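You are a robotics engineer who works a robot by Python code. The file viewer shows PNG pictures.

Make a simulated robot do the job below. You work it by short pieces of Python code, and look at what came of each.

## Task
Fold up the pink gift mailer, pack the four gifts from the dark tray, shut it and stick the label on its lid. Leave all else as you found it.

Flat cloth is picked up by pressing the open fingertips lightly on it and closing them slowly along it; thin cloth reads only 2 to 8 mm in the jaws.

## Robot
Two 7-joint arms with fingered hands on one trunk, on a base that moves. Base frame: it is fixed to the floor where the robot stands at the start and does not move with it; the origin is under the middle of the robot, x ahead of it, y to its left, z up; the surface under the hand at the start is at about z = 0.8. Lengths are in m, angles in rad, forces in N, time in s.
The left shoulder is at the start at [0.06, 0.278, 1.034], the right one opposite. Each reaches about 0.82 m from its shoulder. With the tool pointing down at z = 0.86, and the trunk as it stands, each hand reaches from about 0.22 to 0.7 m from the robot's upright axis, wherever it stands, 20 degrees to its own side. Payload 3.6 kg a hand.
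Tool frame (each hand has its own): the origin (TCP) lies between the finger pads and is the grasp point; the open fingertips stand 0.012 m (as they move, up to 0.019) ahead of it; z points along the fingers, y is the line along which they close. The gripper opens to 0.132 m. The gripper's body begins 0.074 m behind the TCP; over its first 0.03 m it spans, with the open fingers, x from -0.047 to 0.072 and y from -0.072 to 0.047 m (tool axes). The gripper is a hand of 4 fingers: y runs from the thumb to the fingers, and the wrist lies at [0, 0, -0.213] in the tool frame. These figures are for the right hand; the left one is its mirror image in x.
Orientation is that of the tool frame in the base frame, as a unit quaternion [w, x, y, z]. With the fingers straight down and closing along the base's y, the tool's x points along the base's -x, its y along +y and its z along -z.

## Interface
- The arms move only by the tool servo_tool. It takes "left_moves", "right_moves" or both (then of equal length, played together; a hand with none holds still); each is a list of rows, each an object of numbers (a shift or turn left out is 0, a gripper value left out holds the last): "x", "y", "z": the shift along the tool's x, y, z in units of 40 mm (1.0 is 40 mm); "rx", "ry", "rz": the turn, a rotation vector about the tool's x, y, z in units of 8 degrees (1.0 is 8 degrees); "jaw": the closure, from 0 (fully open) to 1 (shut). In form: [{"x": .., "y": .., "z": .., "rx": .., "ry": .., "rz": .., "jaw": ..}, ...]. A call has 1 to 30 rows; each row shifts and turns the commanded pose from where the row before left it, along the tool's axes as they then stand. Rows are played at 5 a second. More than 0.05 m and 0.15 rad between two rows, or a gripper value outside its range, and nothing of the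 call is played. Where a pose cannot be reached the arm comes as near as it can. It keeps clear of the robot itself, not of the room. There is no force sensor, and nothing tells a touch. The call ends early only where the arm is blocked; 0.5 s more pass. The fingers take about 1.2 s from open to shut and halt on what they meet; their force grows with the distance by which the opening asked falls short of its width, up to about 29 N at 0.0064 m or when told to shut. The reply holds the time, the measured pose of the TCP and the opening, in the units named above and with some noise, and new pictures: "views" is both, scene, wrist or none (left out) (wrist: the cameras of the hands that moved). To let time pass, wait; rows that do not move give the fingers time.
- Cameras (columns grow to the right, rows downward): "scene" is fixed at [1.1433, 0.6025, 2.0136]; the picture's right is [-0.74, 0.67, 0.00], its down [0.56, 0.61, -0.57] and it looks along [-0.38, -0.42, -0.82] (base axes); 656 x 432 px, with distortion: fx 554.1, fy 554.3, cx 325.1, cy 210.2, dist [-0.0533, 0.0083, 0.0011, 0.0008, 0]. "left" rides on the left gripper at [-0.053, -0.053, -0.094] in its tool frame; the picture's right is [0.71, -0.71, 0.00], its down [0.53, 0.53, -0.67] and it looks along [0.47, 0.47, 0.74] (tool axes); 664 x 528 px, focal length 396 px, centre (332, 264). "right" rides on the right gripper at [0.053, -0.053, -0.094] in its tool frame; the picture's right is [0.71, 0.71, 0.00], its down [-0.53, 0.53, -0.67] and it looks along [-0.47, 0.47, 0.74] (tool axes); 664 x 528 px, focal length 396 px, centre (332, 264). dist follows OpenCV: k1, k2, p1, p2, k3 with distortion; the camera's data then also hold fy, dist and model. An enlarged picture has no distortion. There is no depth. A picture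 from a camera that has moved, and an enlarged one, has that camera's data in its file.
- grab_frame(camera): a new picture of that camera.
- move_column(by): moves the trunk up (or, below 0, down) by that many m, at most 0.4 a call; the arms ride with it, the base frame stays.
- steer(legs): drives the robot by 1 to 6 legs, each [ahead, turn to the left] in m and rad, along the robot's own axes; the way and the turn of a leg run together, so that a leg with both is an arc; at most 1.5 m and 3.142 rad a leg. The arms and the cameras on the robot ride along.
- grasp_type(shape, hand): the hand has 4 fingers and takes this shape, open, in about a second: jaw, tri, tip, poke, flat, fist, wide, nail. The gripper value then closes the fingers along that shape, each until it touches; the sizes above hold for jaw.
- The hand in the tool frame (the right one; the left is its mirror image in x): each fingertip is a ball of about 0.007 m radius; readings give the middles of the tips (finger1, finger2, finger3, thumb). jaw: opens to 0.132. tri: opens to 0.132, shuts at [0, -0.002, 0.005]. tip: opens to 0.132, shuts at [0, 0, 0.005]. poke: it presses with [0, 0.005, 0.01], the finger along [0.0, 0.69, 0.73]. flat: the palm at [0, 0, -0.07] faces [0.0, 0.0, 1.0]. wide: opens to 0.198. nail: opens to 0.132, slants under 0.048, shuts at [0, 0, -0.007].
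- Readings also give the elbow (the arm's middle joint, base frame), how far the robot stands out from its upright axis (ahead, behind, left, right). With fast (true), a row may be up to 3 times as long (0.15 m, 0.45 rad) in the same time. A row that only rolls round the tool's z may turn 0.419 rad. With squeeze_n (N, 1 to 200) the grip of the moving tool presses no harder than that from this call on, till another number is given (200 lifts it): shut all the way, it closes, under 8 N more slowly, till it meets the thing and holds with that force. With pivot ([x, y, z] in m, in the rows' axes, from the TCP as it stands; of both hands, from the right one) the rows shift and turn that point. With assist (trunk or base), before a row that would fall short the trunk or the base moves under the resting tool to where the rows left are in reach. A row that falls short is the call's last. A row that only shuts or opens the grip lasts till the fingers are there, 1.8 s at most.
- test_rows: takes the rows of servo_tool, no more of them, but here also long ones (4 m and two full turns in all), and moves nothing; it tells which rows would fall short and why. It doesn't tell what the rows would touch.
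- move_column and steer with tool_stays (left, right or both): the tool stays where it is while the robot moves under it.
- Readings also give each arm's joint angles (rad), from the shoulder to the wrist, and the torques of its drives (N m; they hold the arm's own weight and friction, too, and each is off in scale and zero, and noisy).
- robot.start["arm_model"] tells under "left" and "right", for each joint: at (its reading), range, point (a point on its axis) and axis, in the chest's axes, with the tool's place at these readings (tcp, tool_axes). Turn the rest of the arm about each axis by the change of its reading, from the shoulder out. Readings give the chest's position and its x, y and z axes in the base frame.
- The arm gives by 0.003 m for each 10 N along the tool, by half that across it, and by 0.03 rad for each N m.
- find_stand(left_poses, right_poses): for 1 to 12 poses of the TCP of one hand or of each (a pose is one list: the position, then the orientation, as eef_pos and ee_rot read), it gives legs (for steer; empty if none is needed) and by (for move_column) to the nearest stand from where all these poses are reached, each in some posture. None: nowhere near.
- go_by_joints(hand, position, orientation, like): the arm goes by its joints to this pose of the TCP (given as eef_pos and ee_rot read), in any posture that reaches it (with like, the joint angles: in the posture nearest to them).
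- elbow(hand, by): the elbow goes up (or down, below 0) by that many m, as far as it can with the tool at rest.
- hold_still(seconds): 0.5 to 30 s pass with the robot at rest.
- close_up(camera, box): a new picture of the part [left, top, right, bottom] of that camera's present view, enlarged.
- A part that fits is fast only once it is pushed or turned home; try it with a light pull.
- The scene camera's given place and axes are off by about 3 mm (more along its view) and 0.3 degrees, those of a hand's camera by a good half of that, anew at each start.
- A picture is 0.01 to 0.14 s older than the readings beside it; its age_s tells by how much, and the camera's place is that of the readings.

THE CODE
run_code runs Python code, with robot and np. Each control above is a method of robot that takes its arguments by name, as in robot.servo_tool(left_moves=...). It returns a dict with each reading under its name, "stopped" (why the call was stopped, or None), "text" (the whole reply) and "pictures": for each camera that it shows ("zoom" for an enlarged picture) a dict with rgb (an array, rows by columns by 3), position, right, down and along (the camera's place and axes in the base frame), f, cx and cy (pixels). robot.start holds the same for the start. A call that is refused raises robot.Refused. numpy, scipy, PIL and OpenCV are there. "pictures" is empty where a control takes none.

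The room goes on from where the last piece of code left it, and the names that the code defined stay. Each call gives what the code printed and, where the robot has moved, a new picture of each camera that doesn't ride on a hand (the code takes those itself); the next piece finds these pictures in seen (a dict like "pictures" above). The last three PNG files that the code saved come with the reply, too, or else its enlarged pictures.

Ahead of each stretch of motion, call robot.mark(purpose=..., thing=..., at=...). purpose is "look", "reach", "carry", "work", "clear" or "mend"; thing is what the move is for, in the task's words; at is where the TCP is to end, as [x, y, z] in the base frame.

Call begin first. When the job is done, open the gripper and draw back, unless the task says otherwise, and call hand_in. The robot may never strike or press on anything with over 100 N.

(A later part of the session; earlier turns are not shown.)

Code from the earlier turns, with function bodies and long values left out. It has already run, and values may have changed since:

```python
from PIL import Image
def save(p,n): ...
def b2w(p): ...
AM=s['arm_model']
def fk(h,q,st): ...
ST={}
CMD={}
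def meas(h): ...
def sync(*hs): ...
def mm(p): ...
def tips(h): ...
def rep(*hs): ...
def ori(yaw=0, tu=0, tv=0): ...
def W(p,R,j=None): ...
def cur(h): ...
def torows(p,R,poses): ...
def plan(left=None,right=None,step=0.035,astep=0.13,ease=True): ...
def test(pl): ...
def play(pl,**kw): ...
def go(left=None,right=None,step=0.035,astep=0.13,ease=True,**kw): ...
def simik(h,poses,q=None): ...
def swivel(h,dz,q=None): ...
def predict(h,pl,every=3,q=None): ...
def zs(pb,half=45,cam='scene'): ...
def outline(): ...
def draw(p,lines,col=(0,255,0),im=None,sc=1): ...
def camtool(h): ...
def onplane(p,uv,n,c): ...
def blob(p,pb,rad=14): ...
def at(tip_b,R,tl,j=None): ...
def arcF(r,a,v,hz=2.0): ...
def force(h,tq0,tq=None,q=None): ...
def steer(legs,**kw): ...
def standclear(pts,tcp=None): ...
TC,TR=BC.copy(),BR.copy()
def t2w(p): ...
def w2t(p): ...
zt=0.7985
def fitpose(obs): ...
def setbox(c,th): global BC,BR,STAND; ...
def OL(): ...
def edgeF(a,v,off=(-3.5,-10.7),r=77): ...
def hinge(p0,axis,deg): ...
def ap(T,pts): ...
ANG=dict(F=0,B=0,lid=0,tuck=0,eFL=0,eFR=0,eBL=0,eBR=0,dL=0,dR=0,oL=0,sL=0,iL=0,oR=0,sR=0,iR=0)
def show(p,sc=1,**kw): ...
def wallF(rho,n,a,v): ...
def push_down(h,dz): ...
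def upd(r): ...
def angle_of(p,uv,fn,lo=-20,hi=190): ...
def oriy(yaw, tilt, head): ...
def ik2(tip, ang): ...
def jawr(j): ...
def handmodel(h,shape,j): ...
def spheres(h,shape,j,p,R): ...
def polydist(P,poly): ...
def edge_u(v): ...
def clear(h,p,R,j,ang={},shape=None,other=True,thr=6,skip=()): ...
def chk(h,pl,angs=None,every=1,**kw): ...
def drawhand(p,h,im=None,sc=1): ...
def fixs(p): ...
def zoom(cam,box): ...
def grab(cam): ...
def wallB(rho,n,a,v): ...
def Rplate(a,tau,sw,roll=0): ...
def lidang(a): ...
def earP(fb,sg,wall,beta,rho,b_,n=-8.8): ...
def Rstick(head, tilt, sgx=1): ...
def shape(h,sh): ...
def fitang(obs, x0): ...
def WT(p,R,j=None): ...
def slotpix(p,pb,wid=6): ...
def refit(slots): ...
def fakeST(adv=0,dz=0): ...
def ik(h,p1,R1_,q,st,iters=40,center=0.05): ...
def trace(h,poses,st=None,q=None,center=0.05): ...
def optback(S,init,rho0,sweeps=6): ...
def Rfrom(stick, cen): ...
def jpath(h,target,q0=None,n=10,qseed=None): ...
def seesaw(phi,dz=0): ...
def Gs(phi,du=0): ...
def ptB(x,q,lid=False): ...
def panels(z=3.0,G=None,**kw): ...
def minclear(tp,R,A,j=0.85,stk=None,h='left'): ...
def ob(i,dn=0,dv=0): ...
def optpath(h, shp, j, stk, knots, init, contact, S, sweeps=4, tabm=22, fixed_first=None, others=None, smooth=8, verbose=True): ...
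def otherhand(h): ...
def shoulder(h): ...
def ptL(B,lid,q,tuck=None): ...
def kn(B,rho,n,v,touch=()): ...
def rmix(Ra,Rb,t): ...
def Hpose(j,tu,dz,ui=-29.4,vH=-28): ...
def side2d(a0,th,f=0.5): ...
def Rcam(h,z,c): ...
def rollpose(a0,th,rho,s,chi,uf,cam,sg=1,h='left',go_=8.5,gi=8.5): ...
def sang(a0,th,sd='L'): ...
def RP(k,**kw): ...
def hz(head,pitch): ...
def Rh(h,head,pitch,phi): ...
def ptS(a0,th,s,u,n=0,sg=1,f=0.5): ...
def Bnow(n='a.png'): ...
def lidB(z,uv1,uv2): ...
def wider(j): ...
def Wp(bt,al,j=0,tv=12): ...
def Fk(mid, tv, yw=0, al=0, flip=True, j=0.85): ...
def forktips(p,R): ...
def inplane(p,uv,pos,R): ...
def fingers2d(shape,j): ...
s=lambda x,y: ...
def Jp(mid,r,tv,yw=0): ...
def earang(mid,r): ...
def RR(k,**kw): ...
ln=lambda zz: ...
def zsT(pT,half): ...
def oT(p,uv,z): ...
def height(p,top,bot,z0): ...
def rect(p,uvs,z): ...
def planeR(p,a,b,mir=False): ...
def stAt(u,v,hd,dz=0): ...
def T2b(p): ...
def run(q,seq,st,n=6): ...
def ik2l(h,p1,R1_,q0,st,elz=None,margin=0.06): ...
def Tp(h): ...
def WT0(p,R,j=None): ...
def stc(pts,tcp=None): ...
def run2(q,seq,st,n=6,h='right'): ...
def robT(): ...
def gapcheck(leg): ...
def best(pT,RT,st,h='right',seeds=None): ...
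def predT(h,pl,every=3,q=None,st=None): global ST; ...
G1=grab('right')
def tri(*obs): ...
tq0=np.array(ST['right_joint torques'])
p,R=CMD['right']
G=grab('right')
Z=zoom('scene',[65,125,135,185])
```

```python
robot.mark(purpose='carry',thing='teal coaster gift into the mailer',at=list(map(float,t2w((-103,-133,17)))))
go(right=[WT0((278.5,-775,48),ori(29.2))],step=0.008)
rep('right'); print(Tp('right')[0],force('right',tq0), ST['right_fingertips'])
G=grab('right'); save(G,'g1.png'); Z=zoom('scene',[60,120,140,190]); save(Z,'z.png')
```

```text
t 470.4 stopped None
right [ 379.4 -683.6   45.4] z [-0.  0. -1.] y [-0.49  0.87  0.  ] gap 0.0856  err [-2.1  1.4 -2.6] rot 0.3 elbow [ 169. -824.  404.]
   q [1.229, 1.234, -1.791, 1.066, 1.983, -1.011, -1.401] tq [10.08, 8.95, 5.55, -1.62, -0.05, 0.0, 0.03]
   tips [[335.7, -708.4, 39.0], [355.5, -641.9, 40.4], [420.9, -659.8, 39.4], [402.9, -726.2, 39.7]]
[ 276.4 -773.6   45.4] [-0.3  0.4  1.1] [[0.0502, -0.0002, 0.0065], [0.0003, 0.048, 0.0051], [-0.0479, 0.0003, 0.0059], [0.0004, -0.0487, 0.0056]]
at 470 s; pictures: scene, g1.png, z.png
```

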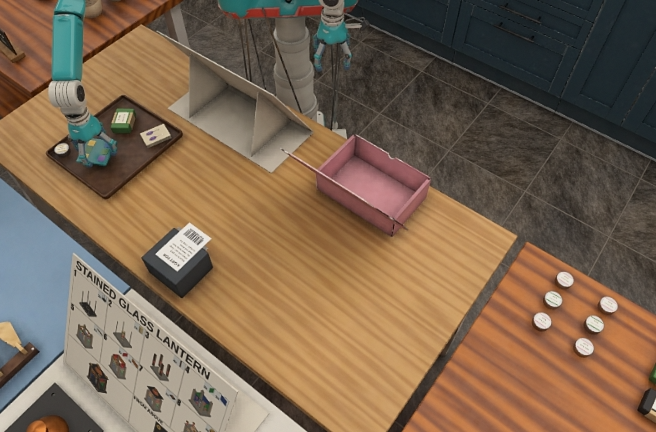

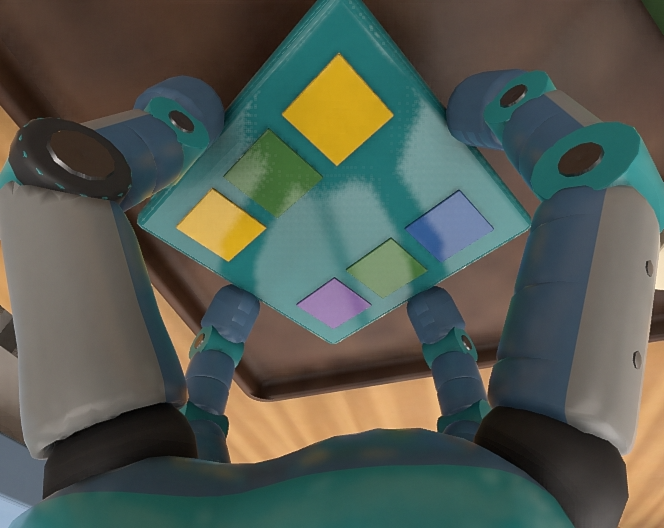

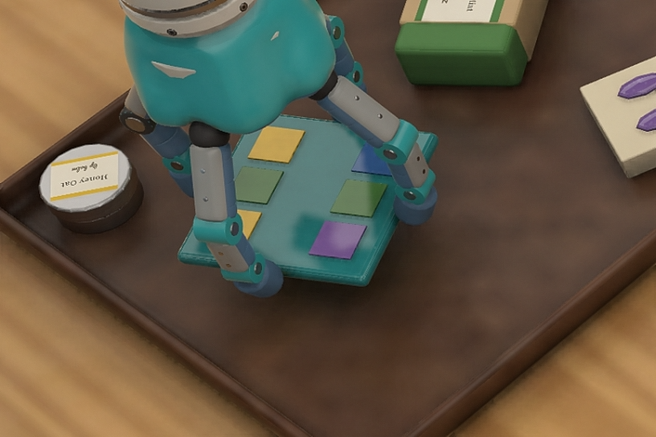

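```python
def seqsim(q,seq,st,verbose=True,n=8):
    p,R,_,_=fk('right',q,st); lim=np.array(AM['right']['range']); res=[]
    for name,pT,yaw in seq:
        p1=t2w(pT); R1=TR@(ori(yaw) if np.isscalar(yaw) else yaw); worst=1e9; emax=0
        for t in np.linspace(0,1,n+1)[1:]:
            q,e,pts=ik2l('right',p+(p1-p)*t,rmix(R,R1,t),q,st,margin=0.03); worst=min(worst,stc(pts)); emax=max(emax,e)
        p,R=p1,R1; res.append((name,emax,worst))
        if verbose: print('  ',name,q.round(2),'err %.0f'%emax,'elbow',w2t(pts[3]).round(),'stand %.0f'%worst)
    return q,res
qs=np.array([2.0,1.12,-1.63,2.04,1.90,-1.34,-0.83])
for (u,v,hd) in [(-425,-600,72),(-425,-560,72),(-425,-580,84)]:
    st=stAt(u,v,hd); print((u,v,hd),'shoulder',w2t(fk('right',qs,st)[2][1]))
    q,_=seqsim(qs,[('cross',(-70,-220,315),90),('above',(-105,-135,170),90),('box',(-103,-133,17),90),('far',(-103,-45,22),90),('up',(-105,-135,170),90),('cross',(-70,-220,315),90),('mid',(120,-600,300),75),('ear',(122,-703,100),69),('ear',(122,-703,15),69),('soap',(143,-817,20),35),('tin',(328,-874,15),45)],st)
```

```text
(-425, -600, 72) shoulder [-148.6 -643.3  422.5]
   cross [ 1.92  1.05 -1.66  1.69  2.01 -1.44 -0.95] err 0 elbow [  76. -469.  554.] stand 194
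   above [ 1.69  0.69 -1.73  1.32  1.88 -1.24 -1.  ] err 0 elbow [  20. -382.  468.] stand 180
   box [ 1.44  0.5  -1.81  1.09  1.77 -1.04 -1.06] err 0 elbow [  -5. -366.  372.] stand 90
   far [ 1.37  0.09 -1.55  0.19  1.75 -1.23 -1.54] err 17 elbow [-124. -344.  322.] stand 81
   up [ 1.59  0.69 -1.56  1.32  1.75 -1.35 -0.97] err 5 elbow [  30. -384.  442.] stand 95
   cross [ 1.78  1.05 -1.46  1.69  1.91 -1.55 -0.9 ] err 0 elbow [  87. -463.  524.] stand 171
   mid [ 1.69  2.52 -1.54  2.35  1.9  -1.66 -1.46] err 0 elbow [  50. -879.  479.] stand 180
   ear [ 0.61  2.38 -1.82  2.36  1.52 -0.39 -1.47] err 18 elbow [  65. -799.  580.] stand 159
   ear [ 0.74  2.07 -2.1   2.21  0.89 -0.29 -0.84] err 0 elbow [ 124. -772.  509.] stand 152
   soap [ 0.61  2.1  -2.3   2.02  1.01  0.08 -0.54] err 0 elbow [ 116. -781.  519.] stand 157
   tin [ 0.18  1.75 -2.    1.07  0.4   0.73  0.14] err 0 elbow [ 152. -756.  425.] stand 142
(-425, -560, 72) shoulder [-148.6 -603.3  422.5]
   cross [ 1.95  1.16 -1.67  1.86  2.01 -1.42 -0.88] err 0 elbow [  93. -457.  559.] stand 195
   above [ 1.71  0.8  -1.75  1.55  1.84 -1.2  -0.89] err 0 elbow [  45. -362.  481.] stand 181
   box [ 1.45  0.62 -1.84  1.35  1.69 -0.98 -0.9 ] err 0 elbow [  24. -340.  387.] stand 116
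   far [ 1.4   0.31 -1.73  0.66  1.84 -1.15 -1.3 ] err 0 elbow [ -59. -309.  345.] stand 94
   up [ 1.69  0.8  -1.73  1.55  1.83 -1.21 -0.88] err 0 elbow [  46. -363.  478.] stand 107
   cross [ 1.93  1.16 -1.64  1.86  2.   -1.43 -0.87] err 0 elbow [  94. -457.  556.] stand 183
   mid [ 1.75  2.54 -1.57  2.31  1.89 -1.76 -1.49] err 27 elbow [  50. -841.  469.] stand 170
   ear [ 0.12  2.37 -1.63  2.33  2.15 -0.08 -2.1 ] err 43 elbow [  77. -708.  599.] stand 159
   ear [ 0.68  2.09 -2.17  2.18  0.7  -0.18 -0.73] err 0 elbow [ 119. -738.  515.] stand 152
   soap [ 0.74  2.09 -2.54  1.93  0.99  0.19 -0.56] err 0 elbow [ 115. -747.  512.] stand 157
   tin [ 0.26  1.63 -2.36  0.92  0.76  0.89 -0.05] err 0 elbow [ 154. -712.  393.] stand 130
(-425, -580, 84) shoulder [-145.6 -564.9  422.5]
   cross [ 1.96  1.45 -1.71  2.02  1.98 -1.45 -0.79] err 0 elbow [ 113. -443.  552.] stand 192
   above [ 1.68  1.08 -1.8   1.74  1.8  -1.16 -0.78] err 0 elbow [  65. -342.  492.] stand 181
   box [ 1.42  0.89 -1.89  1.55  1.63 -0.92 -0.76] err 0 elbow [  44. -312.  404.] stand 142
   far [ 1.38  0.67 -1.78  1.04  1.81 -1.05 -1.09] err 0 elbow [ -10. -282.  372.] stand 116
   up [ 1.67  1.08 -1.78  1.74  1.79 -1.17 -0.77] err 0 elbow [  66. -343.  489.] stand 130
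   cross [ 1.94  1.45 -1.69  2.02  1.98 -1.46 -0.79] err 0 elbow [ 114. -443.  550.] stand 183
   mid [ 1.81  2.54 -1.57  2.24  1.9  -1.97 -1.33] err 99 elbow [ 101. -754.  461.] stand 167
   ear [ 0.53  2.46 -2.26  2.28  2.81 -0.08 -2.91] err 106 elbow [  74. -687.  598.] stand 159
   ear [ 0.7   2.07 -2.54  2.14  2.04  0.23 -2.03] err 0 elbow [ 144. -648.  511.] stand 152
   soap [ 0.24  1.81 -2.54  1.87  1.55  0.72 -0.89] err 0 elbow [ 167. -626.  448.] stand 148
   tin [-0.17  1.43 -2.51  0.82  1.36  1.15 -0.2 ] err 0 elbow [ 158. -669.  340.] stand 109
at 470 s; pictures: none, as the robot has not moved
```

```python
for (u,v,hd) in [(-420,-530,58),(-420,-550,64),(-420,-575,70)]:
    st=stAt(u,v,hd); print((u,v,hd),'shoulder',w2t(fk('right',qs,st)[2][1]))
    q,_=seqsim(qs,[('cross',(-70,-220,315),90),('above',(-105,-135,170),90),('box',(-103,-136,17),90),('far',(-103,-58,24),90),('up',(-105,-135,170),90),('cross',(-70,-220,315),90),('mid',(90,-380,310),85),('mid2',(215,-560,220),75),('ear',(150,-690,90),69),('ear',(122,-703,15),69),('soap',(143,-817,20),35),('tin',(328,-874,17),45),('mid2',(240,-600,200),75),('mid',(90,-380,310),85),('cross',(-70,-220,315),90),('box',(-103,-136,17),90)],st)
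```

```text
(-420, -530, 58) shoulder [-162.3 -638.9  422.5]
   cross [ 1.95  0.87 -1.61  1.69  2.02 -1.42 -0.99] err 0 elbow [  66. -474.  559.] stand 202
   above [ 1.74  0.49 -1.7   1.33  1.88 -1.24 -1.02] err 0 elbow [  15. -384.  469.] stand 183
   box [ 1.49  0.32 -1.82  1.13  1.74 -1.04 -1.06] err 0 elbow [  -6. -369.  371.] stand 88
   far [ 1.42 -0.12 -1.61  0.19  1.77 -1.25 -1.56] err 5 elbow [-130. -341.  322.] stand 82
   up [ 1.67  0.49 -1.59  1.33  1.78 -1.31 -1.  ] err 0 elbow [  23. -386.  450.] stand 93
   cross [ 1.86  0.87 -1.48  1.69  1.95 -1.5  -0.95] err 0 elbow [  76. -470.  537.] stand 178
   mid [ 1.75  1.53 -1.51  2.    1.92 -1.53 -1.24] err 0 elbow [ 133. -666.  524.] stand 188
   mid2 [ 1.51  2.01 -1.71  1.96  1.8  -1.3  -1.68] err 0 elbow [  88. -810.  503.] stand 184
   ear [ 1.27  2.22 -2.09  2.18  1.52 -0.78 -1.63] err 0 elbow [  40. -861.  509.] stand 181
   ear [ 1.18  2.   -2.31  2.15  1.19 -0.47 -1.29] err 0 elbow [  85. -821.  489.] stand 150
   soap [ 1.17  2.15 -2.47  1.93  1.77 -0.32 -1.51] err 0 elbow [  49. -855.  504.] stand 152
   tin [ 0.22  1.7  -1.54  0.93  2.83 -0.8  -2.63] err 0 elbow [ 112. -805.  410.] stand 138
   mid2 [ 0.51  2.09 -0.93  1.87  1.98 -1.09 -1.89] err 0 elbow [  75. -804.  536.] stand 154
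   mid [ 1.14  1.38 -0.71  1.98  1.77 -1.85 -1.15] err 0 elbow [ 154. -649.  438.] stand 154
   cross [ 1.52  0.75 -0.98  1.69  1.68 -1.85 -0.86] err 0 elbow [  88. -448.  445.] stand 153
   box [ 1.2   0.31 -1.3   1.13  1.26 -1.37 -1.09] err 0 elbow [   3. -397.  295.] stand 28
(-420, -550, 64) shoulder [-152.3 -631.3  422.5]
   cross [ 1.95  0.97 -1.63  1.74  2.02 -1.42 -0.94] err 0 elbow [  77. -467.  559.] stand 197
   above [ 1.72  0.59 -1.72  1.39  1.87 -1.23 -0.97] err 0 elbow [  26. -377.  472.] stand 181
   box [ 1.48  0.42 -1.82  1.19  1.73 -1.02 -1.01] err 0 elbow [   6. -361.  376.] stand 96
   far [ 1.42  0.03 -1.71  0.34  1.86 -1.22 -1.47] err 0 elbow [-104. -333.  328.] stand 84
   up [ 1.71  0.6  -1.7   1.39  1.85 -1.24 -0.97] err 0 elbow [  27. -378.  469.] stand 96
   cross [ 1.93  0.97 -1.61  1.74  2.01 -1.43 -0.94] err 0 elbow [  79. -467.  556.] stand 184
   mid [ 1.87  1.64 -1.67  2.05  1.94 -1.5  -1.22] err 0 elbow [ 139. -665.  532.] stand 189
   mid2 [ 1.68  2.16 -1.88  2.01  1.76 -1.34 -1.66] err 0 elbow [  92. -815.  493.] stand 181
   ear [ 1.44  2.39 -2.27  2.21  1.46 -0.85 -1.64] err 0 elbow [  34. -872.  496.] stand 179
   ear [ 1.33  2.11 -2.54  2.17  1.12 -0.45 -1.24] err 0 elbow [  91. -816.  492.] stand 151
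   soap [ 1.09  2.2  -2.54  1.95  1.87 -0.22 -1.59] err 0 elbow [  69. -833.  512.] stand 153
   tin [-0.44  1.71 -0.92  0.98  2.83 -0.77 -2.62] err 32 elbow [ 117. -809.  417.] stand 142
   mid2 [-0.08  2.4  -0.76  1.9   2.47 -0.74 -2.19] err 0 elbow [  65. -720.  610.] stand 159
   mid [-0.37  2.54  0.29  1.92  2.41 -1.1  -1.57] err 0 elbow [  48. -644.  634.] stand 180
   cross [-1.12  2.54  1.43  1.88  2.04 -1.28 -1.04] err 77 elbow [  94. -572.  557.] stand 184
   box [-1.12  2.54  0.88  2.11  1.73 -0.57 -0.95] err 257 elbow [ 103. -574.  543.] stand 107
(-420, -575, 70) shoulder [-145.3 -627.9  422.5]
   cross [ 1.94  1.06 -1.66  1.76  2.01 -1.42 -0.91] err 0 elbow [  84. -463.  558.] stand 193
   above [ 1.7   0.69 -1.73  1.41  1.87 -1.22 -0.95] err 0 elbow [  32. -373.  474.] stand 179
   box [ 1.46  0.52 -1.83  1.22  1.73 -1.01 -0.98] err 0 elbow [  11. -356.  379.] stand 101
   far [ 1.4   0.18 -1.72  0.47  1.86 -1.19 -1.39] err 0 elbow [ -83. -330.  335.] stand 86
   up [ 1.69  0.69 -1.72  1.41  1.85 -1.23 -0.94] err 0 elbow [  33. -374.  471.] stand 97
   cross [ 1.92  1.06 -1.63  1.76  2.   -1.44 -0.91] err 0 elbow [  86. -462.  554.] stand 182
   mid [ 1.88  1.75 -1.7   2.08  1.93 -1.52 -1.19] err 0 elbow [ 148. -664.  526.] stand 185
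   mid2 [ 1.7   2.29 -1.91  2.04  1.73 -1.38 -1.64] err 0 elbow [  96. -819.  484.] stand 177
   ear [ 1.46  2.53 -2.31  2.23  1.43 -0.87 -1.64] err 0 elbow [  32. -876.  491.] stand 177
   ear [ 1.23  2.16 -2.54  2.19  1.02 -0.39 -1.12] err 0 elbow [ 106. -799.  500.] stand 153
   soap [ 0.91  2.16 -2.54  1.98  2.83 -0.06 -2.46] err 0 elbow [ 101. -795.  519.] stand 155
   tin [ 1.01  2.   -2.54  1.38  2.83 -0.5  -2.53] err 54 elbow [ 131. -763.  489.] stand 166
   mid2 [ 0.9   2.3  -1.47  1.97  1.99 -1.01 -1.89] err 24 elbow [  80. -795.  555.] stand 168
   mid [ 1.22  1.71 -0.93  2.06  1.89 -1.66 -1.14] err 0 elbow [ 160. -659.  489.] stand 167
   cross [ 1.52  0.98 -1.06  1.75  1.75 -1.78 -0.8 ] err 0 elbow [ 105. -441.  464.] stand 165
   box [ 1.18  0.52 -1.34  1.22  1.33 -1.32 -0.99] err 0 elbow [  26. -383.  309.] stand 53
at 470 s; pictures: none, as the robot has not moved
```

```python
print(gapcheck([0.086,0.742]))
pl=plan(right=[WT0((270,-760,110),ori(31)),WT0((205,-675,245),ori(39)),WT0((88,-552,318),ori(47.5))],step=0.03)
predT('right',pl,4); test(pl)
play(pl); rep('right'); print(Tp('right')[0])
G=grab('right'); save(G,'g1.png')
```

```text
(np.float64(37.3), (-425, -600, np.float64(84.0)))
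0 [ 277. -772.   60.] elbow [  64. -913.  410.] q [ 1.26  1.25 -1.79  1.08  1.98 -1.04 -1.4 ] err 0 stand 190 tcp-stand 289
4 [ 248. -732.  154.] elbow [  56. -925.  465.] q [ 1.48  1.36 -1.79  1.32  1.91 -1.19 -1.27] err 0 stand 220 tcp-stand 272
8 [ 207. -678.  239.] elbow [  50. -916.  502.] q [ 1.67  1.36 -1.75  1.46  1.91 -1.36 -1.16] err 0 stand 235 tcp-stand 239
12 [ 140. -607.  284.] elbow [  47. -880.  526.] q [ 1.79  1.25 -1.7   1.58  1.94 -1.44 -1.  ] err 0 stand 238 tcp-stand 171
16 [  88. -552.  317.] elbow [  41. -837.  543.] q [ 1.88  1.12 -1.66  1.59  1.98 -1.48 -0.9 ] err 0 stand 240 tcp-stand 129
16 [  88. -552.  317.] elbow [  41. -837.  543.] q [ 1.88  1.12 -1.66  1.59  1.98 -1.48 -0.9 ] err 0 stand 240 tcp-stand 129
right 17 rows: every row is in reach
t 474.3 stopped None
right [ 188.2 -459.7  316.3] z [-0. -0. -1.] y [-0.74  0.68  0.  ] gap 0.0856  err [-2.8  2.3 -1.7] rot 0.2 elbow [ 143. -747.  551.]
   q [1.911, 1.114, -1.698, 1.59, 2.009, -1.468, -0.895] tq [10.8, 2.92, 7.88, -2.02, -0.01, 0.0, -0.01]
   tips [[154.3, -496.8, 309.9], [152.7, -427.4, 311.2], [220.4, -424.3, 310.3], [223.7, -493.0, 310.7]]
[  85.2 -549.7  316.3]
at 474 s; pictures: scene, g1.png
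```

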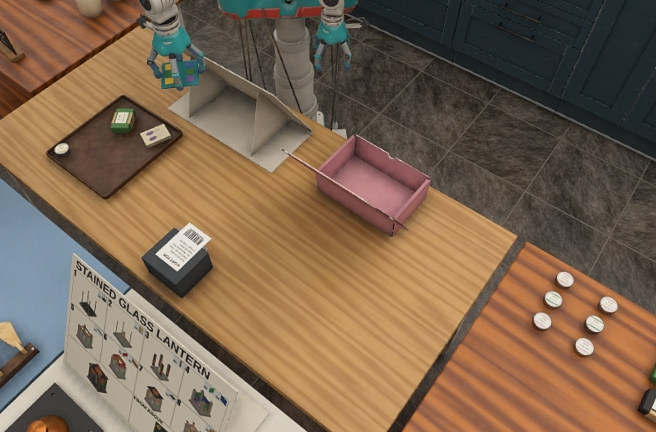

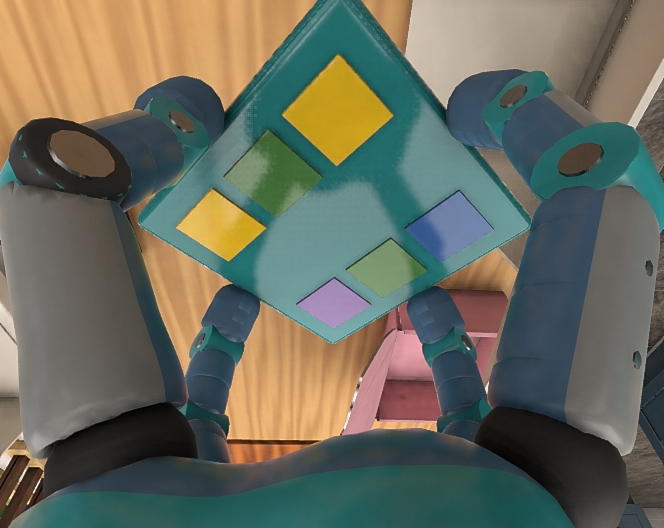

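```python
steer([[0.086,0.742]]); print(robT()); rep('right'); print(Tp('right')[0], ori(0).T@Tp('right')[1])
G=grab('right'); save(G,'g1.png')
```

```text
(np.float64(-386.7), np.float64(-599.5), np.float64(83.7))
t 477.3 stopped None
right [ 35.  -51.9 314.7] z [-0. -0. -1.] y [-1.    0.01  0.  ] gap 0.0855  err [-7.5 -4.  -3.3] rot 0.5 elbow [ 195. -296.  550.]
   q [1.911, 1.114, -1.696, 1.592, 2.009, -1.468, -0.892] tq [11.25, 3.09, 7.87, -1.64, -0.01, -0.11, 0.06]
   tips [[34.6, -102.1, 308.4], [-13.0, -51.5, 309.7], [35.3, -4.0, 308.6], [83.7, -52.9, 309.0]]
[ -68.  -141.9  314.7] [[ 0.01295306  0.99991451  0.00178746]
 [-0.99990761  0.0129603  -0.00409965]
 [-0.00412247 -0.0017342   0.99999   ]]
at 477 s; pictures: scene, g1.png
```

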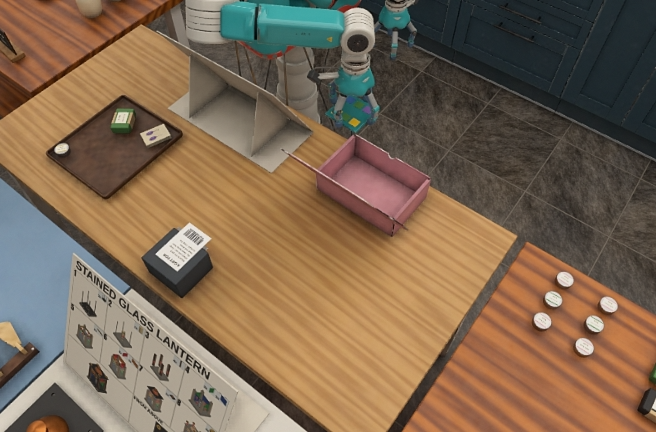

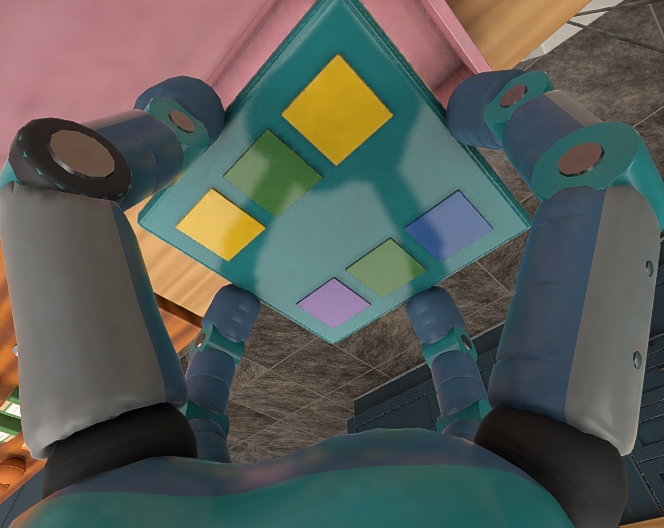

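```python
sync('right')
pl=plan(right=[W((8,-44,215),ori(90)),W((0,-43,115),ori(90))],step=0.03)
predT('right',pl,4); test(pl)
play(pl); rep('right')
G=grab('right'); im=draw(G,list(panels(**ANG).values())); Image.fromarray(im).save('g1.png')
Z=zs((0,-30,70),70); im=draw(Z,list(panels(**ANG).values())); im=drawhand(Z,'right',im); Image.fromarray(im).save('z.png')
```

```text
0 [ -72. -141.  301.] elbow [  88. -380.  542.] q [ 1.89  1.1  -1.7   1.6   1.99 -1.43 -0.88] err 0 stand 173 tcp-stand 216
4 [ -96. -134.  196.] elbow [  75. -349.  498.] q [ 1.74  0.98 -1.77  1.63  1.87 -1.23 -0.8 ] err 0 stand 170 tcp-stand 218
8 [-103. -133.  114.] elbow [  64. -331.  456.] q [ 1.61  0.89 -1.82  1.58  1.77 -1.09 -0.76] err 0 stand 163 tcp-stand 217
8 [-103. -133.  114.] elbow [  64. -331.  456.] q [ 1.61  0.89 -1.82  1.58  1.77 -1.09 -0.76] err 0 stand 163 tcp-stand 217
right 9 rows: every row is in reach
t 480.3 stopped None
right [ -1.1 -44.4 116.4] z [ 0.  0. -1.] y [-1.   -0.01  0.  ] gap 0.0853  err [-1.1 -1.4  1.4] rot 0.3 elbow [ 170. -246.  461.]
   q [1.62, 0.902, -1.82, 1.602, 1.772, -1.093, -0.752] tq [12.11, 4.09, 7.57, -0.89, 0.0, -0.12, 0.03]
   tips [[-0.7, -94.6, 109.9], [-49.1, -44.9, 111.3], [-1.7, 3.5, 110.5], [47.6, -44.5, 110.8]]
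at 480 s; pictures: scene, g1.png, z.png
```

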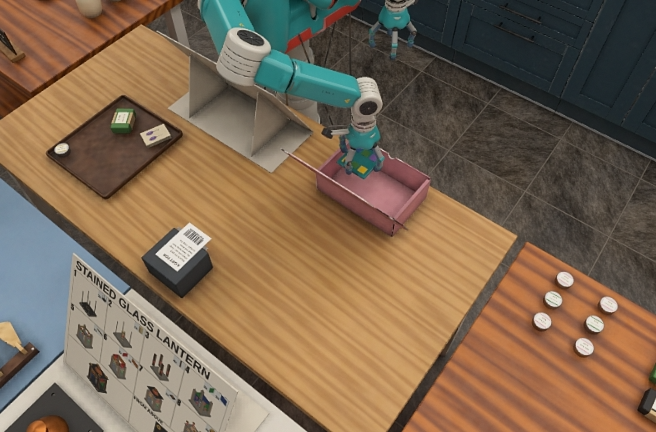

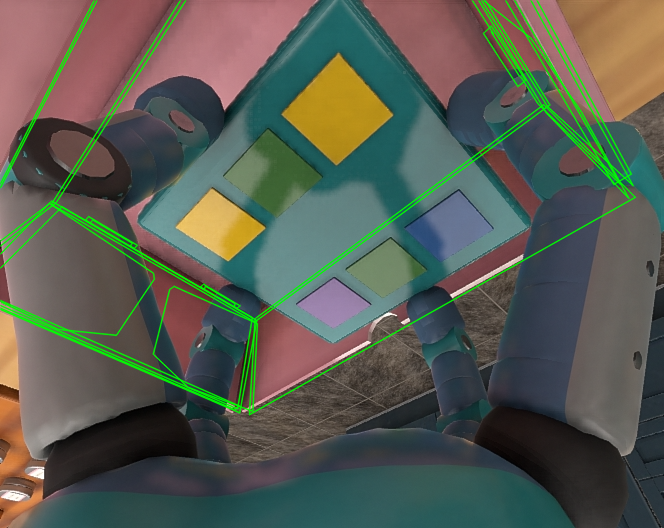

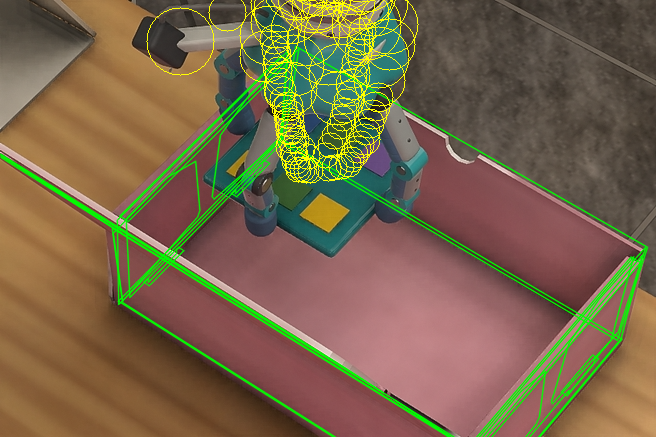

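```python
go(right=[W((1.5,-42.5,60),ori(90)),W((1.5,-42.5,26),ori(90))],step=0.025)
tq0=np.array(ST['right_joint torques']); print(mm(meas('right')[0]),w2t(ST['right_elbow']))
go(right=[W((1.5,-42.5,16),ori(90))],step=0.005)
rep('right'); print(force('right',tq0))
G=grab('right'); save(G,'g1.png')
Z=zs((0,-30,40),70); save(Z,'z.png')
```

```text
[  2.8 -45.3  28.5] [  51.4 -321.2  403.5]
t 482.9 stopped None
right [  1.6 -45.1  17. ] z [ 0. -0. -1.] y [-1. -0. -0.] gap 0.0851  err [ 0.1 -2.6  1. ] rot 0.2 elbow [ 152. -227.  398.]
   q [1.435, 0.775, -1.862, 1.452, 1.663, -0.951, -0.759] tq [12.32, 5.8, 6.4, -0.01, -0.11, 0.08, 0.06]
   tips [[1.9, -95.3, 10.6], [-46.4, -45.6, 11.8], [1.2, 2.8, 11.0], [51.0, -44.0, 12.0]]
[ 0.1  0.5 -0.7]
at 483 s; pictures: scene, g1.png, z.png
```

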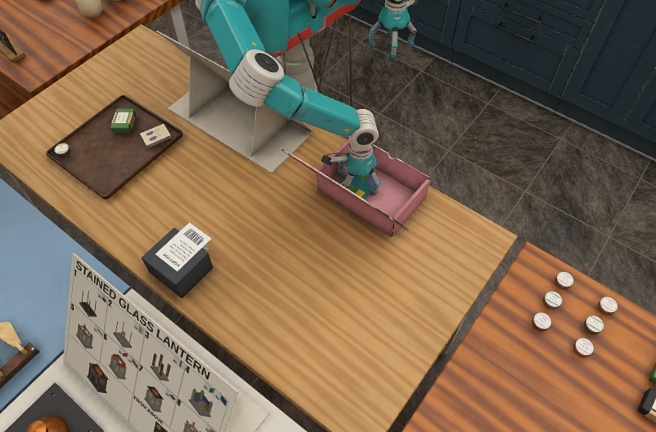

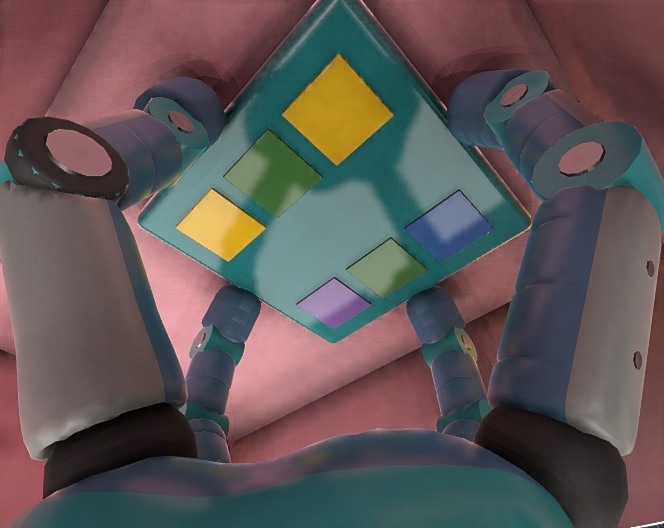

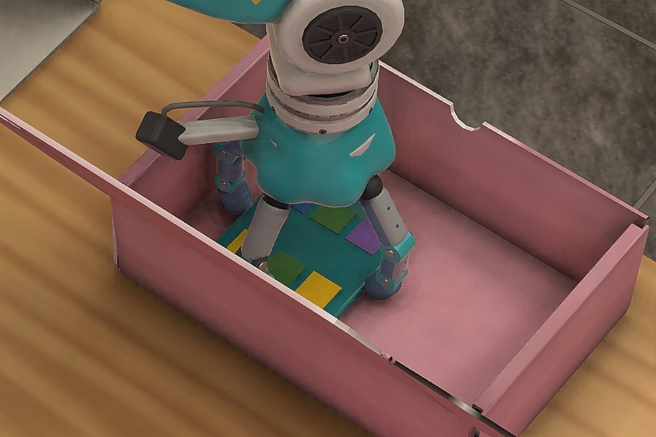

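```python
go(right=[W((1.5,-42,13),ori(90))],step=0.005)
print(mm(meas('right')[0]),force('right',tq0))
robot.mark(purpose='clear',thing='teal coaster gift',at=list(map(float,b2w([0.02,-0.045,0.315]))))
p,R=CMD['right']; play({'right':[(p,R,0.29)]}); print(ST['right_finger_gap'],ST['right_fingertips'])
pl=plan(right=[W((1.5,-42,60),ori(90),0.29),W((1.5,-42,125),ori(90),0.29)],step=0.03); play(pl); rep('right')
G=grab('right'); save(G,'g1.png')
Z=zs((0,-30,40),70); save(Z,'z.png')
```

```text
[  2.2 -43.4  17.2] [-2.1  2.4 -7.2]
0.093 [[0.0555, -0.0008, 0.0055], [0.0002, 0.0541, 0.0063], [-0.0516, -0.0004, 0.0052], [-0.0008, -0.0529, 0.0049]]
t 486.6 stopped None
right [  1.9 -42.2 128.1] z [ 0.  0. -1.] y [-1. -0.  0.] gap 0.0943  err [ 0.4 -0.2  3.1] rot 0.2 elbow [ 172. -244.  462.]
   q [1.644, 0.913, -1.815, 1.597, 1.796, -1.114, -0.77] tq [11.78, 3.7, 7.41, -0.52, 0.05, -0.11, 0.05]
   tips [[1.6, -96.0, 123.1], [-51.9, -42.7, 122.7], [1.8, 10.3, 123.1], [54.8, -41.3, 123.2]]
at 487 s; pictures: scene, g1.png, z.png
```

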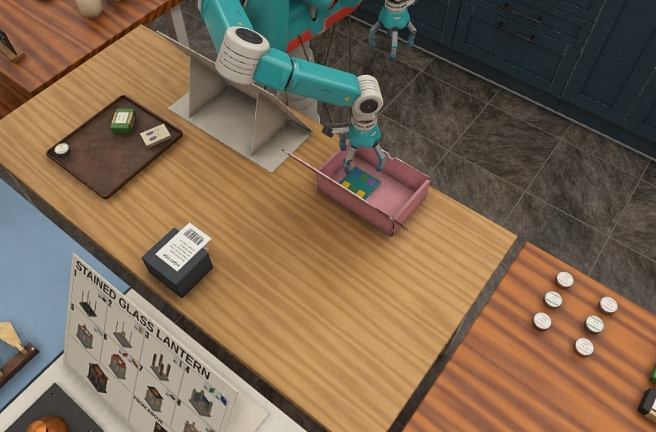

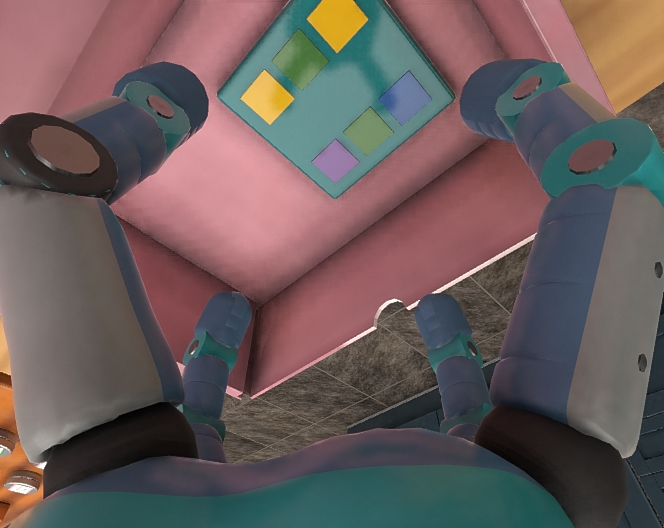

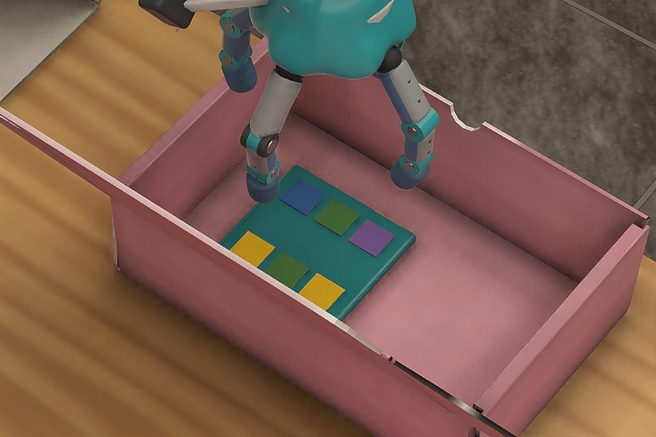

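```python
Z=zoom('scene',[130,110,190,160]); save(Z,'z.png')
Z2=zoom('scene',[100,95,150,145]); save(Z2,'z2.png')
print([np.round(f,0).tolist() for f in fingers2d('tip',0.5)])
```

```text
[[[30.0, -90.0], [64.0, -44.0], [81.0, -22.0], [95.0, -8.0]], [[37.0, -95.0], [57.0, -38.0], [46.0, -11.0], [40.0, 5.0]], [[30.0, -90.0], [64.0, -44.0], [81.0, -22.0], [95.0, -8.0]], [[37.0, -95.0], [57.0, -38.0], [46.0, -11.0], [40.0, 5.0]]]
at 487 s; pictures: z.png, z2.png
```

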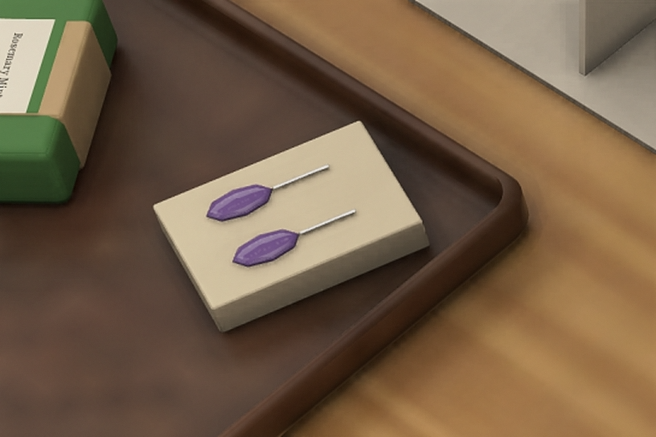

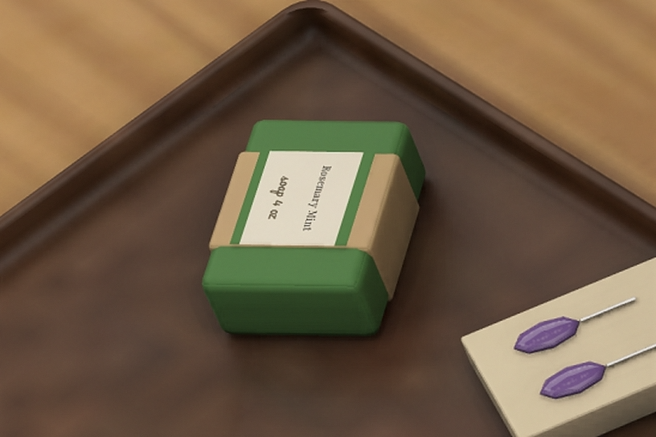

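```python
print('h',height(Z,(214,307),(221,333),zt+0.004) if False else '')
for z in (15,17,19):
    print(z,[oT(Z,uv,z)[:2].tolist() for uv in [(153,206),(361,121),(424,222),(214,307)]],rect(Z,[(153,206),(361,121),(424,222),(214,307)],z))
print('bottom',[oT(Z,uv,4)[:2].tolist() for uv in [(221,333),(429,246)]])
print('rim top inner',[oT(Z,uv,14)[:2].tolist() for uv in [(200,4),(350,96),(470,168),(500,190),(440,252),(330,340),(230,428)]])
print('rim top outer',[oT(Z,uv,14)[:2].tolist() for uv in [(222,0),(370,86),(515,182)]])
print('rim foot',[oT(Z,uv,4)[:2].tolist() for uv in [(200,32),(400,150),(480,205)]])
for z in (33,37):
    print('soap',z,rect(Z2,[(250,120),(409,123),(366,292),(203,288)],z))
print('soap bottom',[oT(Z2,uv,4)[:2].tolist() for uv in [(222,333),(380,336),(426,180)]])
```

```text
h 
15 [[147.8, -743.3], [77.8, -717.3], [96.3, -666.1], [165.3, -692.9]] (array([ 121.8, -704.9]), array([74.7, 54.4, 74. , 53.4]), array([ 159.6,   70.1,  -21.2, -109.1]))
17 [[148.6, -741.5], [78.8, -715.5], [97.3, -664.3], [166.2, -691.2]] (array([ 122.7, -703.1]), array([74.5, 54.4, 74. , 53.3]), array([ 159.6,   70.1,  -21.3, -109.3]))
19 [[149.5, -739.6], [79.8, -713.7], [98.3, -662.6], [167.0, -689.4]] (array([ 123.6, -701.3]), array([74.4, 54.3, 73.7, 53.2]), array([ 159.6,   70.1,  -21.3, -109.2]))
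bottom [[166.9, -692.0], [97.5, -666.1]]
rim top inner [[74.0, -803.8], [71.6, -729.9], [69.3, -672.8], [70.0, -657.4], [101.8, -652.7], [151.0, -652.7], [196.8, -650.1]]
rim top outer [[67.9, -799.2], [64.2, -728.0], [64.3, -656.1]]
rim foot [[78.1, -803.1], [73.3, -706.5], [73.9, -666.2]]
soap 33 (array([ 147.2, -814.7]), array([55.2, 78.9, 55.3, 78.5]), array([ 126.7,   38.9,  -53.8, -141.1]))
soap 37 (array([ 149. , -810.8]), array([55.1, 78.7, 55. , 78.3]), array([ 126.7,   38.9,  -53.8, -141.1]))
soap bottom [[191.9, -819.5], [159.5, -775.8], [100.8, -820.0]]
at 487 s; pictures: none, as the robot has not moved
```

```python
robot.mark(purpose='reach',thing='green soap gift on the dark tray',at=list(map(float,t2w((148,-812,27)))))
print(gapcheck([-0.09,-0.62]))
go(right=[WT0((-92,-140,318),ori(84),0.29)],step=0.04)
r=steer([[-0.09,-0.62]]); print(r['stopped'],robT()); rep('right'); print(Tp('right')[0])
```

```text
(np.float64(0.2), (-422, -680, np.float64(48.2)))
None (np.float64(-441.9), np.float64(-665.1), np.float64(47.3))
t 491.3 stopped None
right [ 167.8 -377.1  320.3] z [ 0.  0. -1.] y [-0.74  0.67 -0.  ] gap 0.0943  err [-2.6  2.   2.3] rot 0.5 elbow [ 166. -667.  555.]
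   q [1.932, 1.063, -1.696, 1.592, 2.023, -1.457, -0.747] tq [10.28, 2.21, 7.02, -1.66, -0.01, -0.03, 0.02]
   tips [[131.6, -416.9, 315.2], [127.5, -341.4, 314.8], [202.9, -338.1, 315.4], [207.7, -411.8, 315.5]]
[  64.8 -467.1  320.3]
at 491 s; pictures: scene
```

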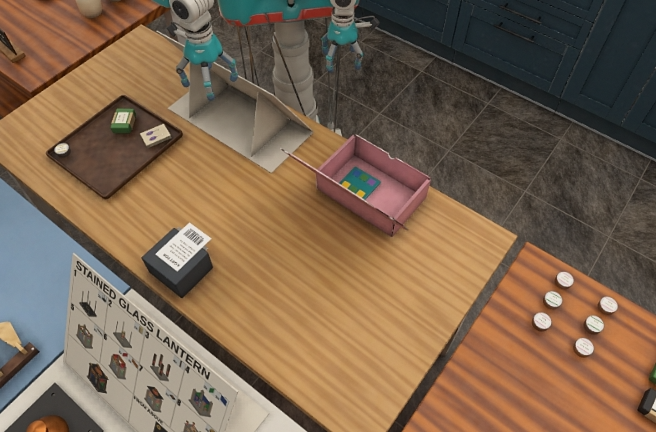

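```python
sync('right')
pl=plan(right=[WT0((150,-640,260),ori(43),0.27),WT0((155,-775,165),ori(39),0.27),WT0((148,-812,110),ori(38),0.27)],step=0.04)
predT('right',pl,4); test(pl)
play(pl); rep('right'); print(Tp('right')[0])
G1=grab('right'); save(G1,'g1.png')
```

```text
0 [  73. -483.  314.] elbow [  68. -772.  550.] q [ 1.92  1.11 -1.71  1.63  2.01 -1.44 -0.76] err 0 stand 220 tcp-stand 114
4 [ 136. -612.  269.] elbow [  73. -891.  527.] q [ 1.83  1.49 -1.79  1.84  1.9  -1.38 -0.89] err 0 stand 221 tcp-stand 166
8 [ 154. -736.  192.] elbow [  42. -985.  501.] q [ 1.67  1.81 -1.9   2.    1.75 -1.21 -1.02] err 0 stand 228 tcp-stand 192
12 [ 148. -812.  109.] elbow [   25. -1013.   490.] q [ 1.5   1.9  -2.05  2.02  1.63 -0.94 -1.09] err 0 stand 192 tcp-stand 203
12 [ 148. -812.  109.] elbow [   25. -1013.   490.] q [ 1.5   1.9  -2.05  2.02  1.63 -0.94 -1.09] err 0 stand 192 tcp-stand 203
right 13 rows: every row is in reach
t 494.3 stopped None
right [ 250.4 -720.7  106.5] z [-0.  0. -1.] y [-0.62  0.79  0.  ] gap 0.096  err [-0.6  1.3 -3.5] rot 0.2 elbow [ 131. -925.  491.]
   q [1.44, 1.899, -1.998, 2.018, 1.634, -0.937, -1.094] tq [3.82, 2.61, 6.03, -0.45, -0.11, -0.05, 0.08]
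   tips [[206.1, -754.9, 102.1], [216.7, -677.8, 100.7], [293.7, -687.1, 101.6], [283.6, -763.0, 102.0]]
[ 147.4 -810.7  106.5]
at 494 s; pictures: scene, g1.png
```

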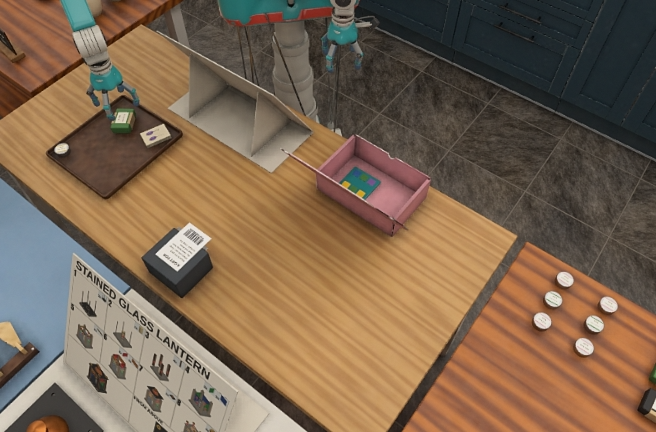

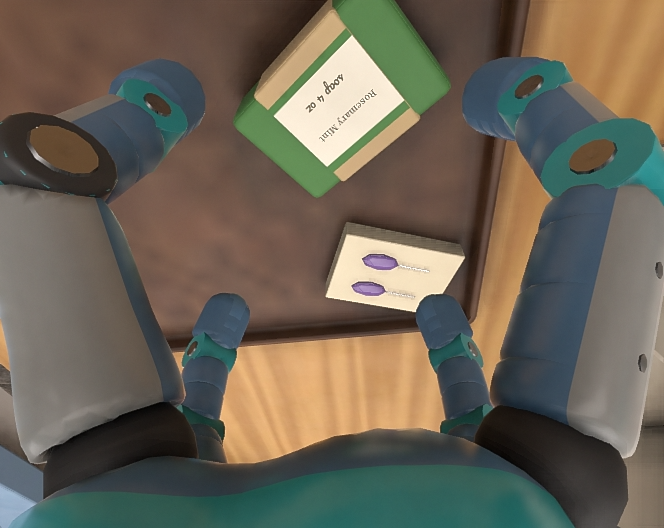

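```python
L=np.array([tri((G1,a),(Z2,b))[0] for a,b in [((404,101),(363,153)),((326,166),(336,245)),((273,113),(241,245)),((352,36),(269,151))]]); print(L,L.mean(0))
zt_=L[:,2].mean(); print(rect(G1,[(404,101),(326,166),(273,113),(352,36)],zt_))
print([oT(G1,uv,zt_-4) for uv in [(233,124),(318,198),(453,88)]])
for a,b in [((346,233),(153,206)),((465,258),(361,121)),((326,297),(214,307))]: print(tri((G1,a),(Z,b)))
print([oT(G1,uv,16).tolist() for uv in [(346,233),(465,258),(326,297)]])
print('rim',[oT(G1,uv,14).tolist() for uv in [(517,0),(490,200),(474,300),(400,322),(300,332)]])
GE=G1
```

```text
[[ 116.4 -821.9   29.7]
 [ 151.8 -795.6   29.7]
 [ 171.3 -822.6   28.1]
 [ 135.8 -848.6   29.1]] [ 143.825 -822.175   29.15 ]
(array([ 143. , -821.9]), array([45. , 33.8, 44.2, 33.5]), array([  35.3,  -55. , -145.1,  126.3]))
[array([ 190.7, -818.7,   25.2]), array([ 158.4, -775.5,   25.2]), array([  93.8, -822.7,   25.2])]
(array([ 147.2, -743.4,   14.8]), [0.5, 0.5])
(array([  77. , -716.6,   16.1]), [1.2, 1.2])
(array([ 165.5, -691.8,   16.2]), [0.3, 0.3])
[[146.6, -744.1, 16.0], [75.7, -715.9, 16.0], [165.3, -691.5, 16.0]]
rim [[68.7, -849.6, 14.0], [65.7, -755.7, 14.0], [64.8, -674.0, 14.0], [115.5, -656.6, 14.0], [189.8, -654.0, 14.0]]
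at 494 s; pictures: none, as the robot has not moved
```

```python
pl=plan(right=[WT0((143.5,-822.5,62),ori(35.5),0.27),WT0((143.5,-822.5,28.5),ori(35.5),0.27)],step=0.025); predT('right',pl,9); play(pl)
print(Tp('right')[0]); G=grab('right'); save(G,'g0.png')
```

```text
0 [ 147. -814.  100.] elbow [   27. -1011.   487.] q [ 1.43  1.89 -2.01  2.01  1.62 -0.92 -1.07] err 0 stand 189 tcp-stand 202
5 [ 144. -822.   28.] elbow [  54. -981.  465.] q [ 1.29  1.73 -2.1   1.93  1.54 -0.68 -0.97] err 0 stand 181 tcp-stand 194
[ 143.1 -823.3   28.4]
at 496 s; pictures: scene, g0.png
```

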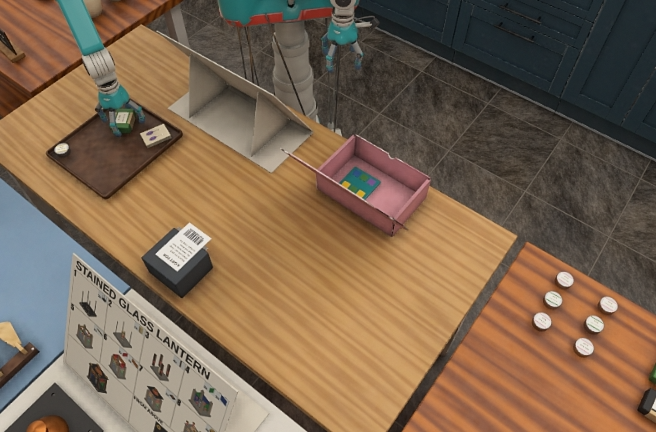

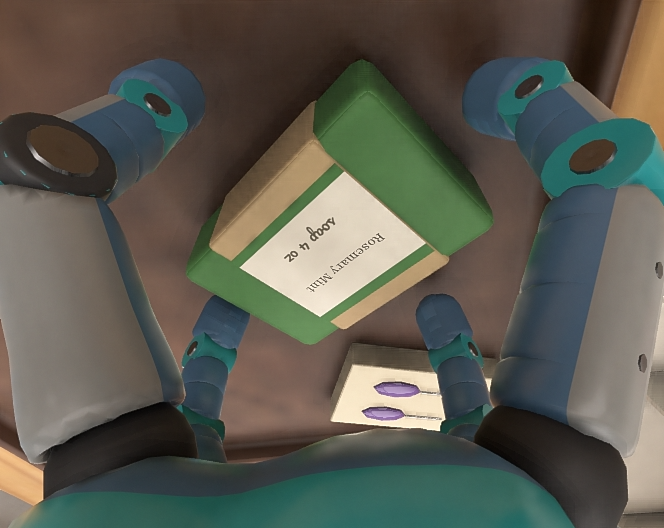

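```python
p,R,_=WT0((143.5,-821.5,26),ori(35.5))
play({'right':[(p,R,0.3),(p,R,1.0)]},squeeze_n=12); print(ST['right_finger_gap'],ST['right_fingertips'],Tp('right')[0])
ZSOAP=Tp('right')[0][2]
robot.mark(purpose='carry',thing='green soap gift into the mailer',at=list(map(float,b2w([0,0.043,0.025]))))
go(right=[WT0((146,-818,70),ori(35.5))],step=0.015); print(ST['right_finger_gap'],ST['right_fingertips'],Tp('right')[0])
G=grab('right'); save(G,'g0.png')
```

```text
0.0596 [[0.0441, 0.0, 0.0053], [-0.0003, 0.0313, 0.0044], [-0.0447, -0.0007, 0.0054], [0.0, -0.0328, 0.0047]] [ 143.5 -823.6   25.4]
0.0596 [[0.0441, 0.0, 0.0053], [-0.0003, 0.0313, 0.0044], [-0.0447, -0.0007, 0.0054], [0.0, -0.0328, 0.0047]] [ 145.5 -819.3   70.2]
at 499 s; pictures: scene, g0.png
```

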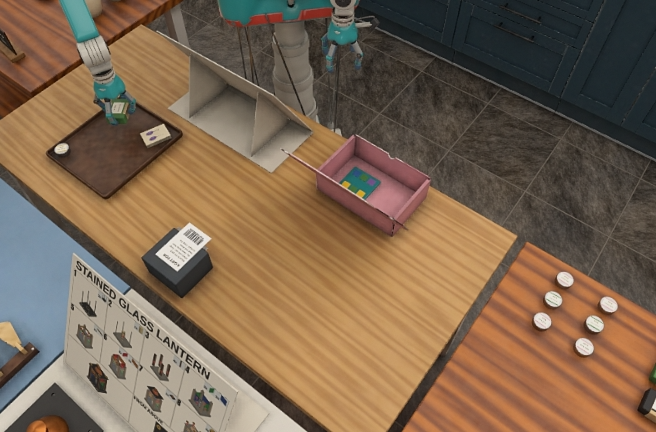

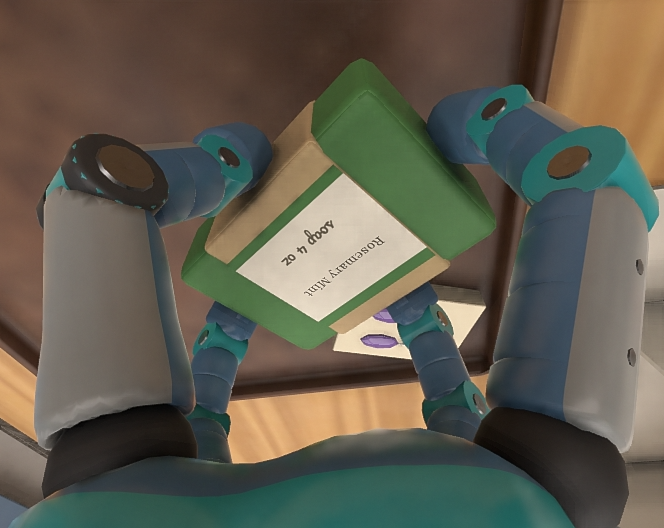

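```python
pl=plan(right=[WT0((155,-775,165),ori(25)),WT0((150,-640,270),ori(5)),WT0((105,-480,328),ori(-18))],step=0.035)
predT('right',pl,5); test(pl)
play(pl); print(Tp('right')[0],ST['right_finger_gap'])
assert abs(ST['right_finger_gap']-0.0596)<0.004 and ST['stopped'] is None
r=steer([[0.012,0.60],[0.058,0.075]]); print(r['stopped'],robT()); rep('right'); print(Tp('right')[0])
G=grab('right'); save(G,'g0.png')
```

```text
0 [ 147. -811.   84.] elbow [   34. -1001.   484.] q [ 1.47  1.85 -2.1   1.99  1.61 -0.86 -0.99] err 0 stand 185 tcp-stand 200
5 [ 153. -713.  212.] elbow [  48. -970.  505.] q [ 1.74  1.76 -1.89  1.97  1.79 -1.27 -0.56] err 0 stand 226 tcp-stand 190
10 [ 131. -572.  294.] elbow [  74. -854.  539.] q [ 1.89  1.38 -1.79  1.74  1.96 -1.42 -0.02] err 0 stand 221 tcp-stand 164
14 [ 105. -480.  327.] elbow [  64. -766.  555.] q [ 1.95  1.09 -1.76  1.49  2.05 -1.47  0.26] err 0 stand 221 tcp-stand 149
right 15 rows: every row is in reach
[ 105.1 -480.8  327.7] 0.0597
None (np.float64(-408.6), np.float64(-594.2), np.float64(86.2))
t 506.1 stopped None
right [  9.8 -22.5 328.3] z [-0.  0. -1.] y [-0.35  0.94  0.  ] gap 0.0597  err [ 5.6 -5.5  0.3] rot 0.5 elbow [ 160. -271.  558.]
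   q [1.95, 1.1, -1.758, 1.503, 2.046, -1.47, 0.271] tq [10.04, 1.3, 6.95, -2.29, -0.13, 0.13, 0.01]
   tips [[-30.9, -37.5, 324.1], [-0.8, 7.0, 324.0], [51.1, -7.2, 323.5], [21.3, -53.2, 323.5]]
[ -93.2 -112.5  328.3]
at 506 s; pictures: scene, g0.png
```

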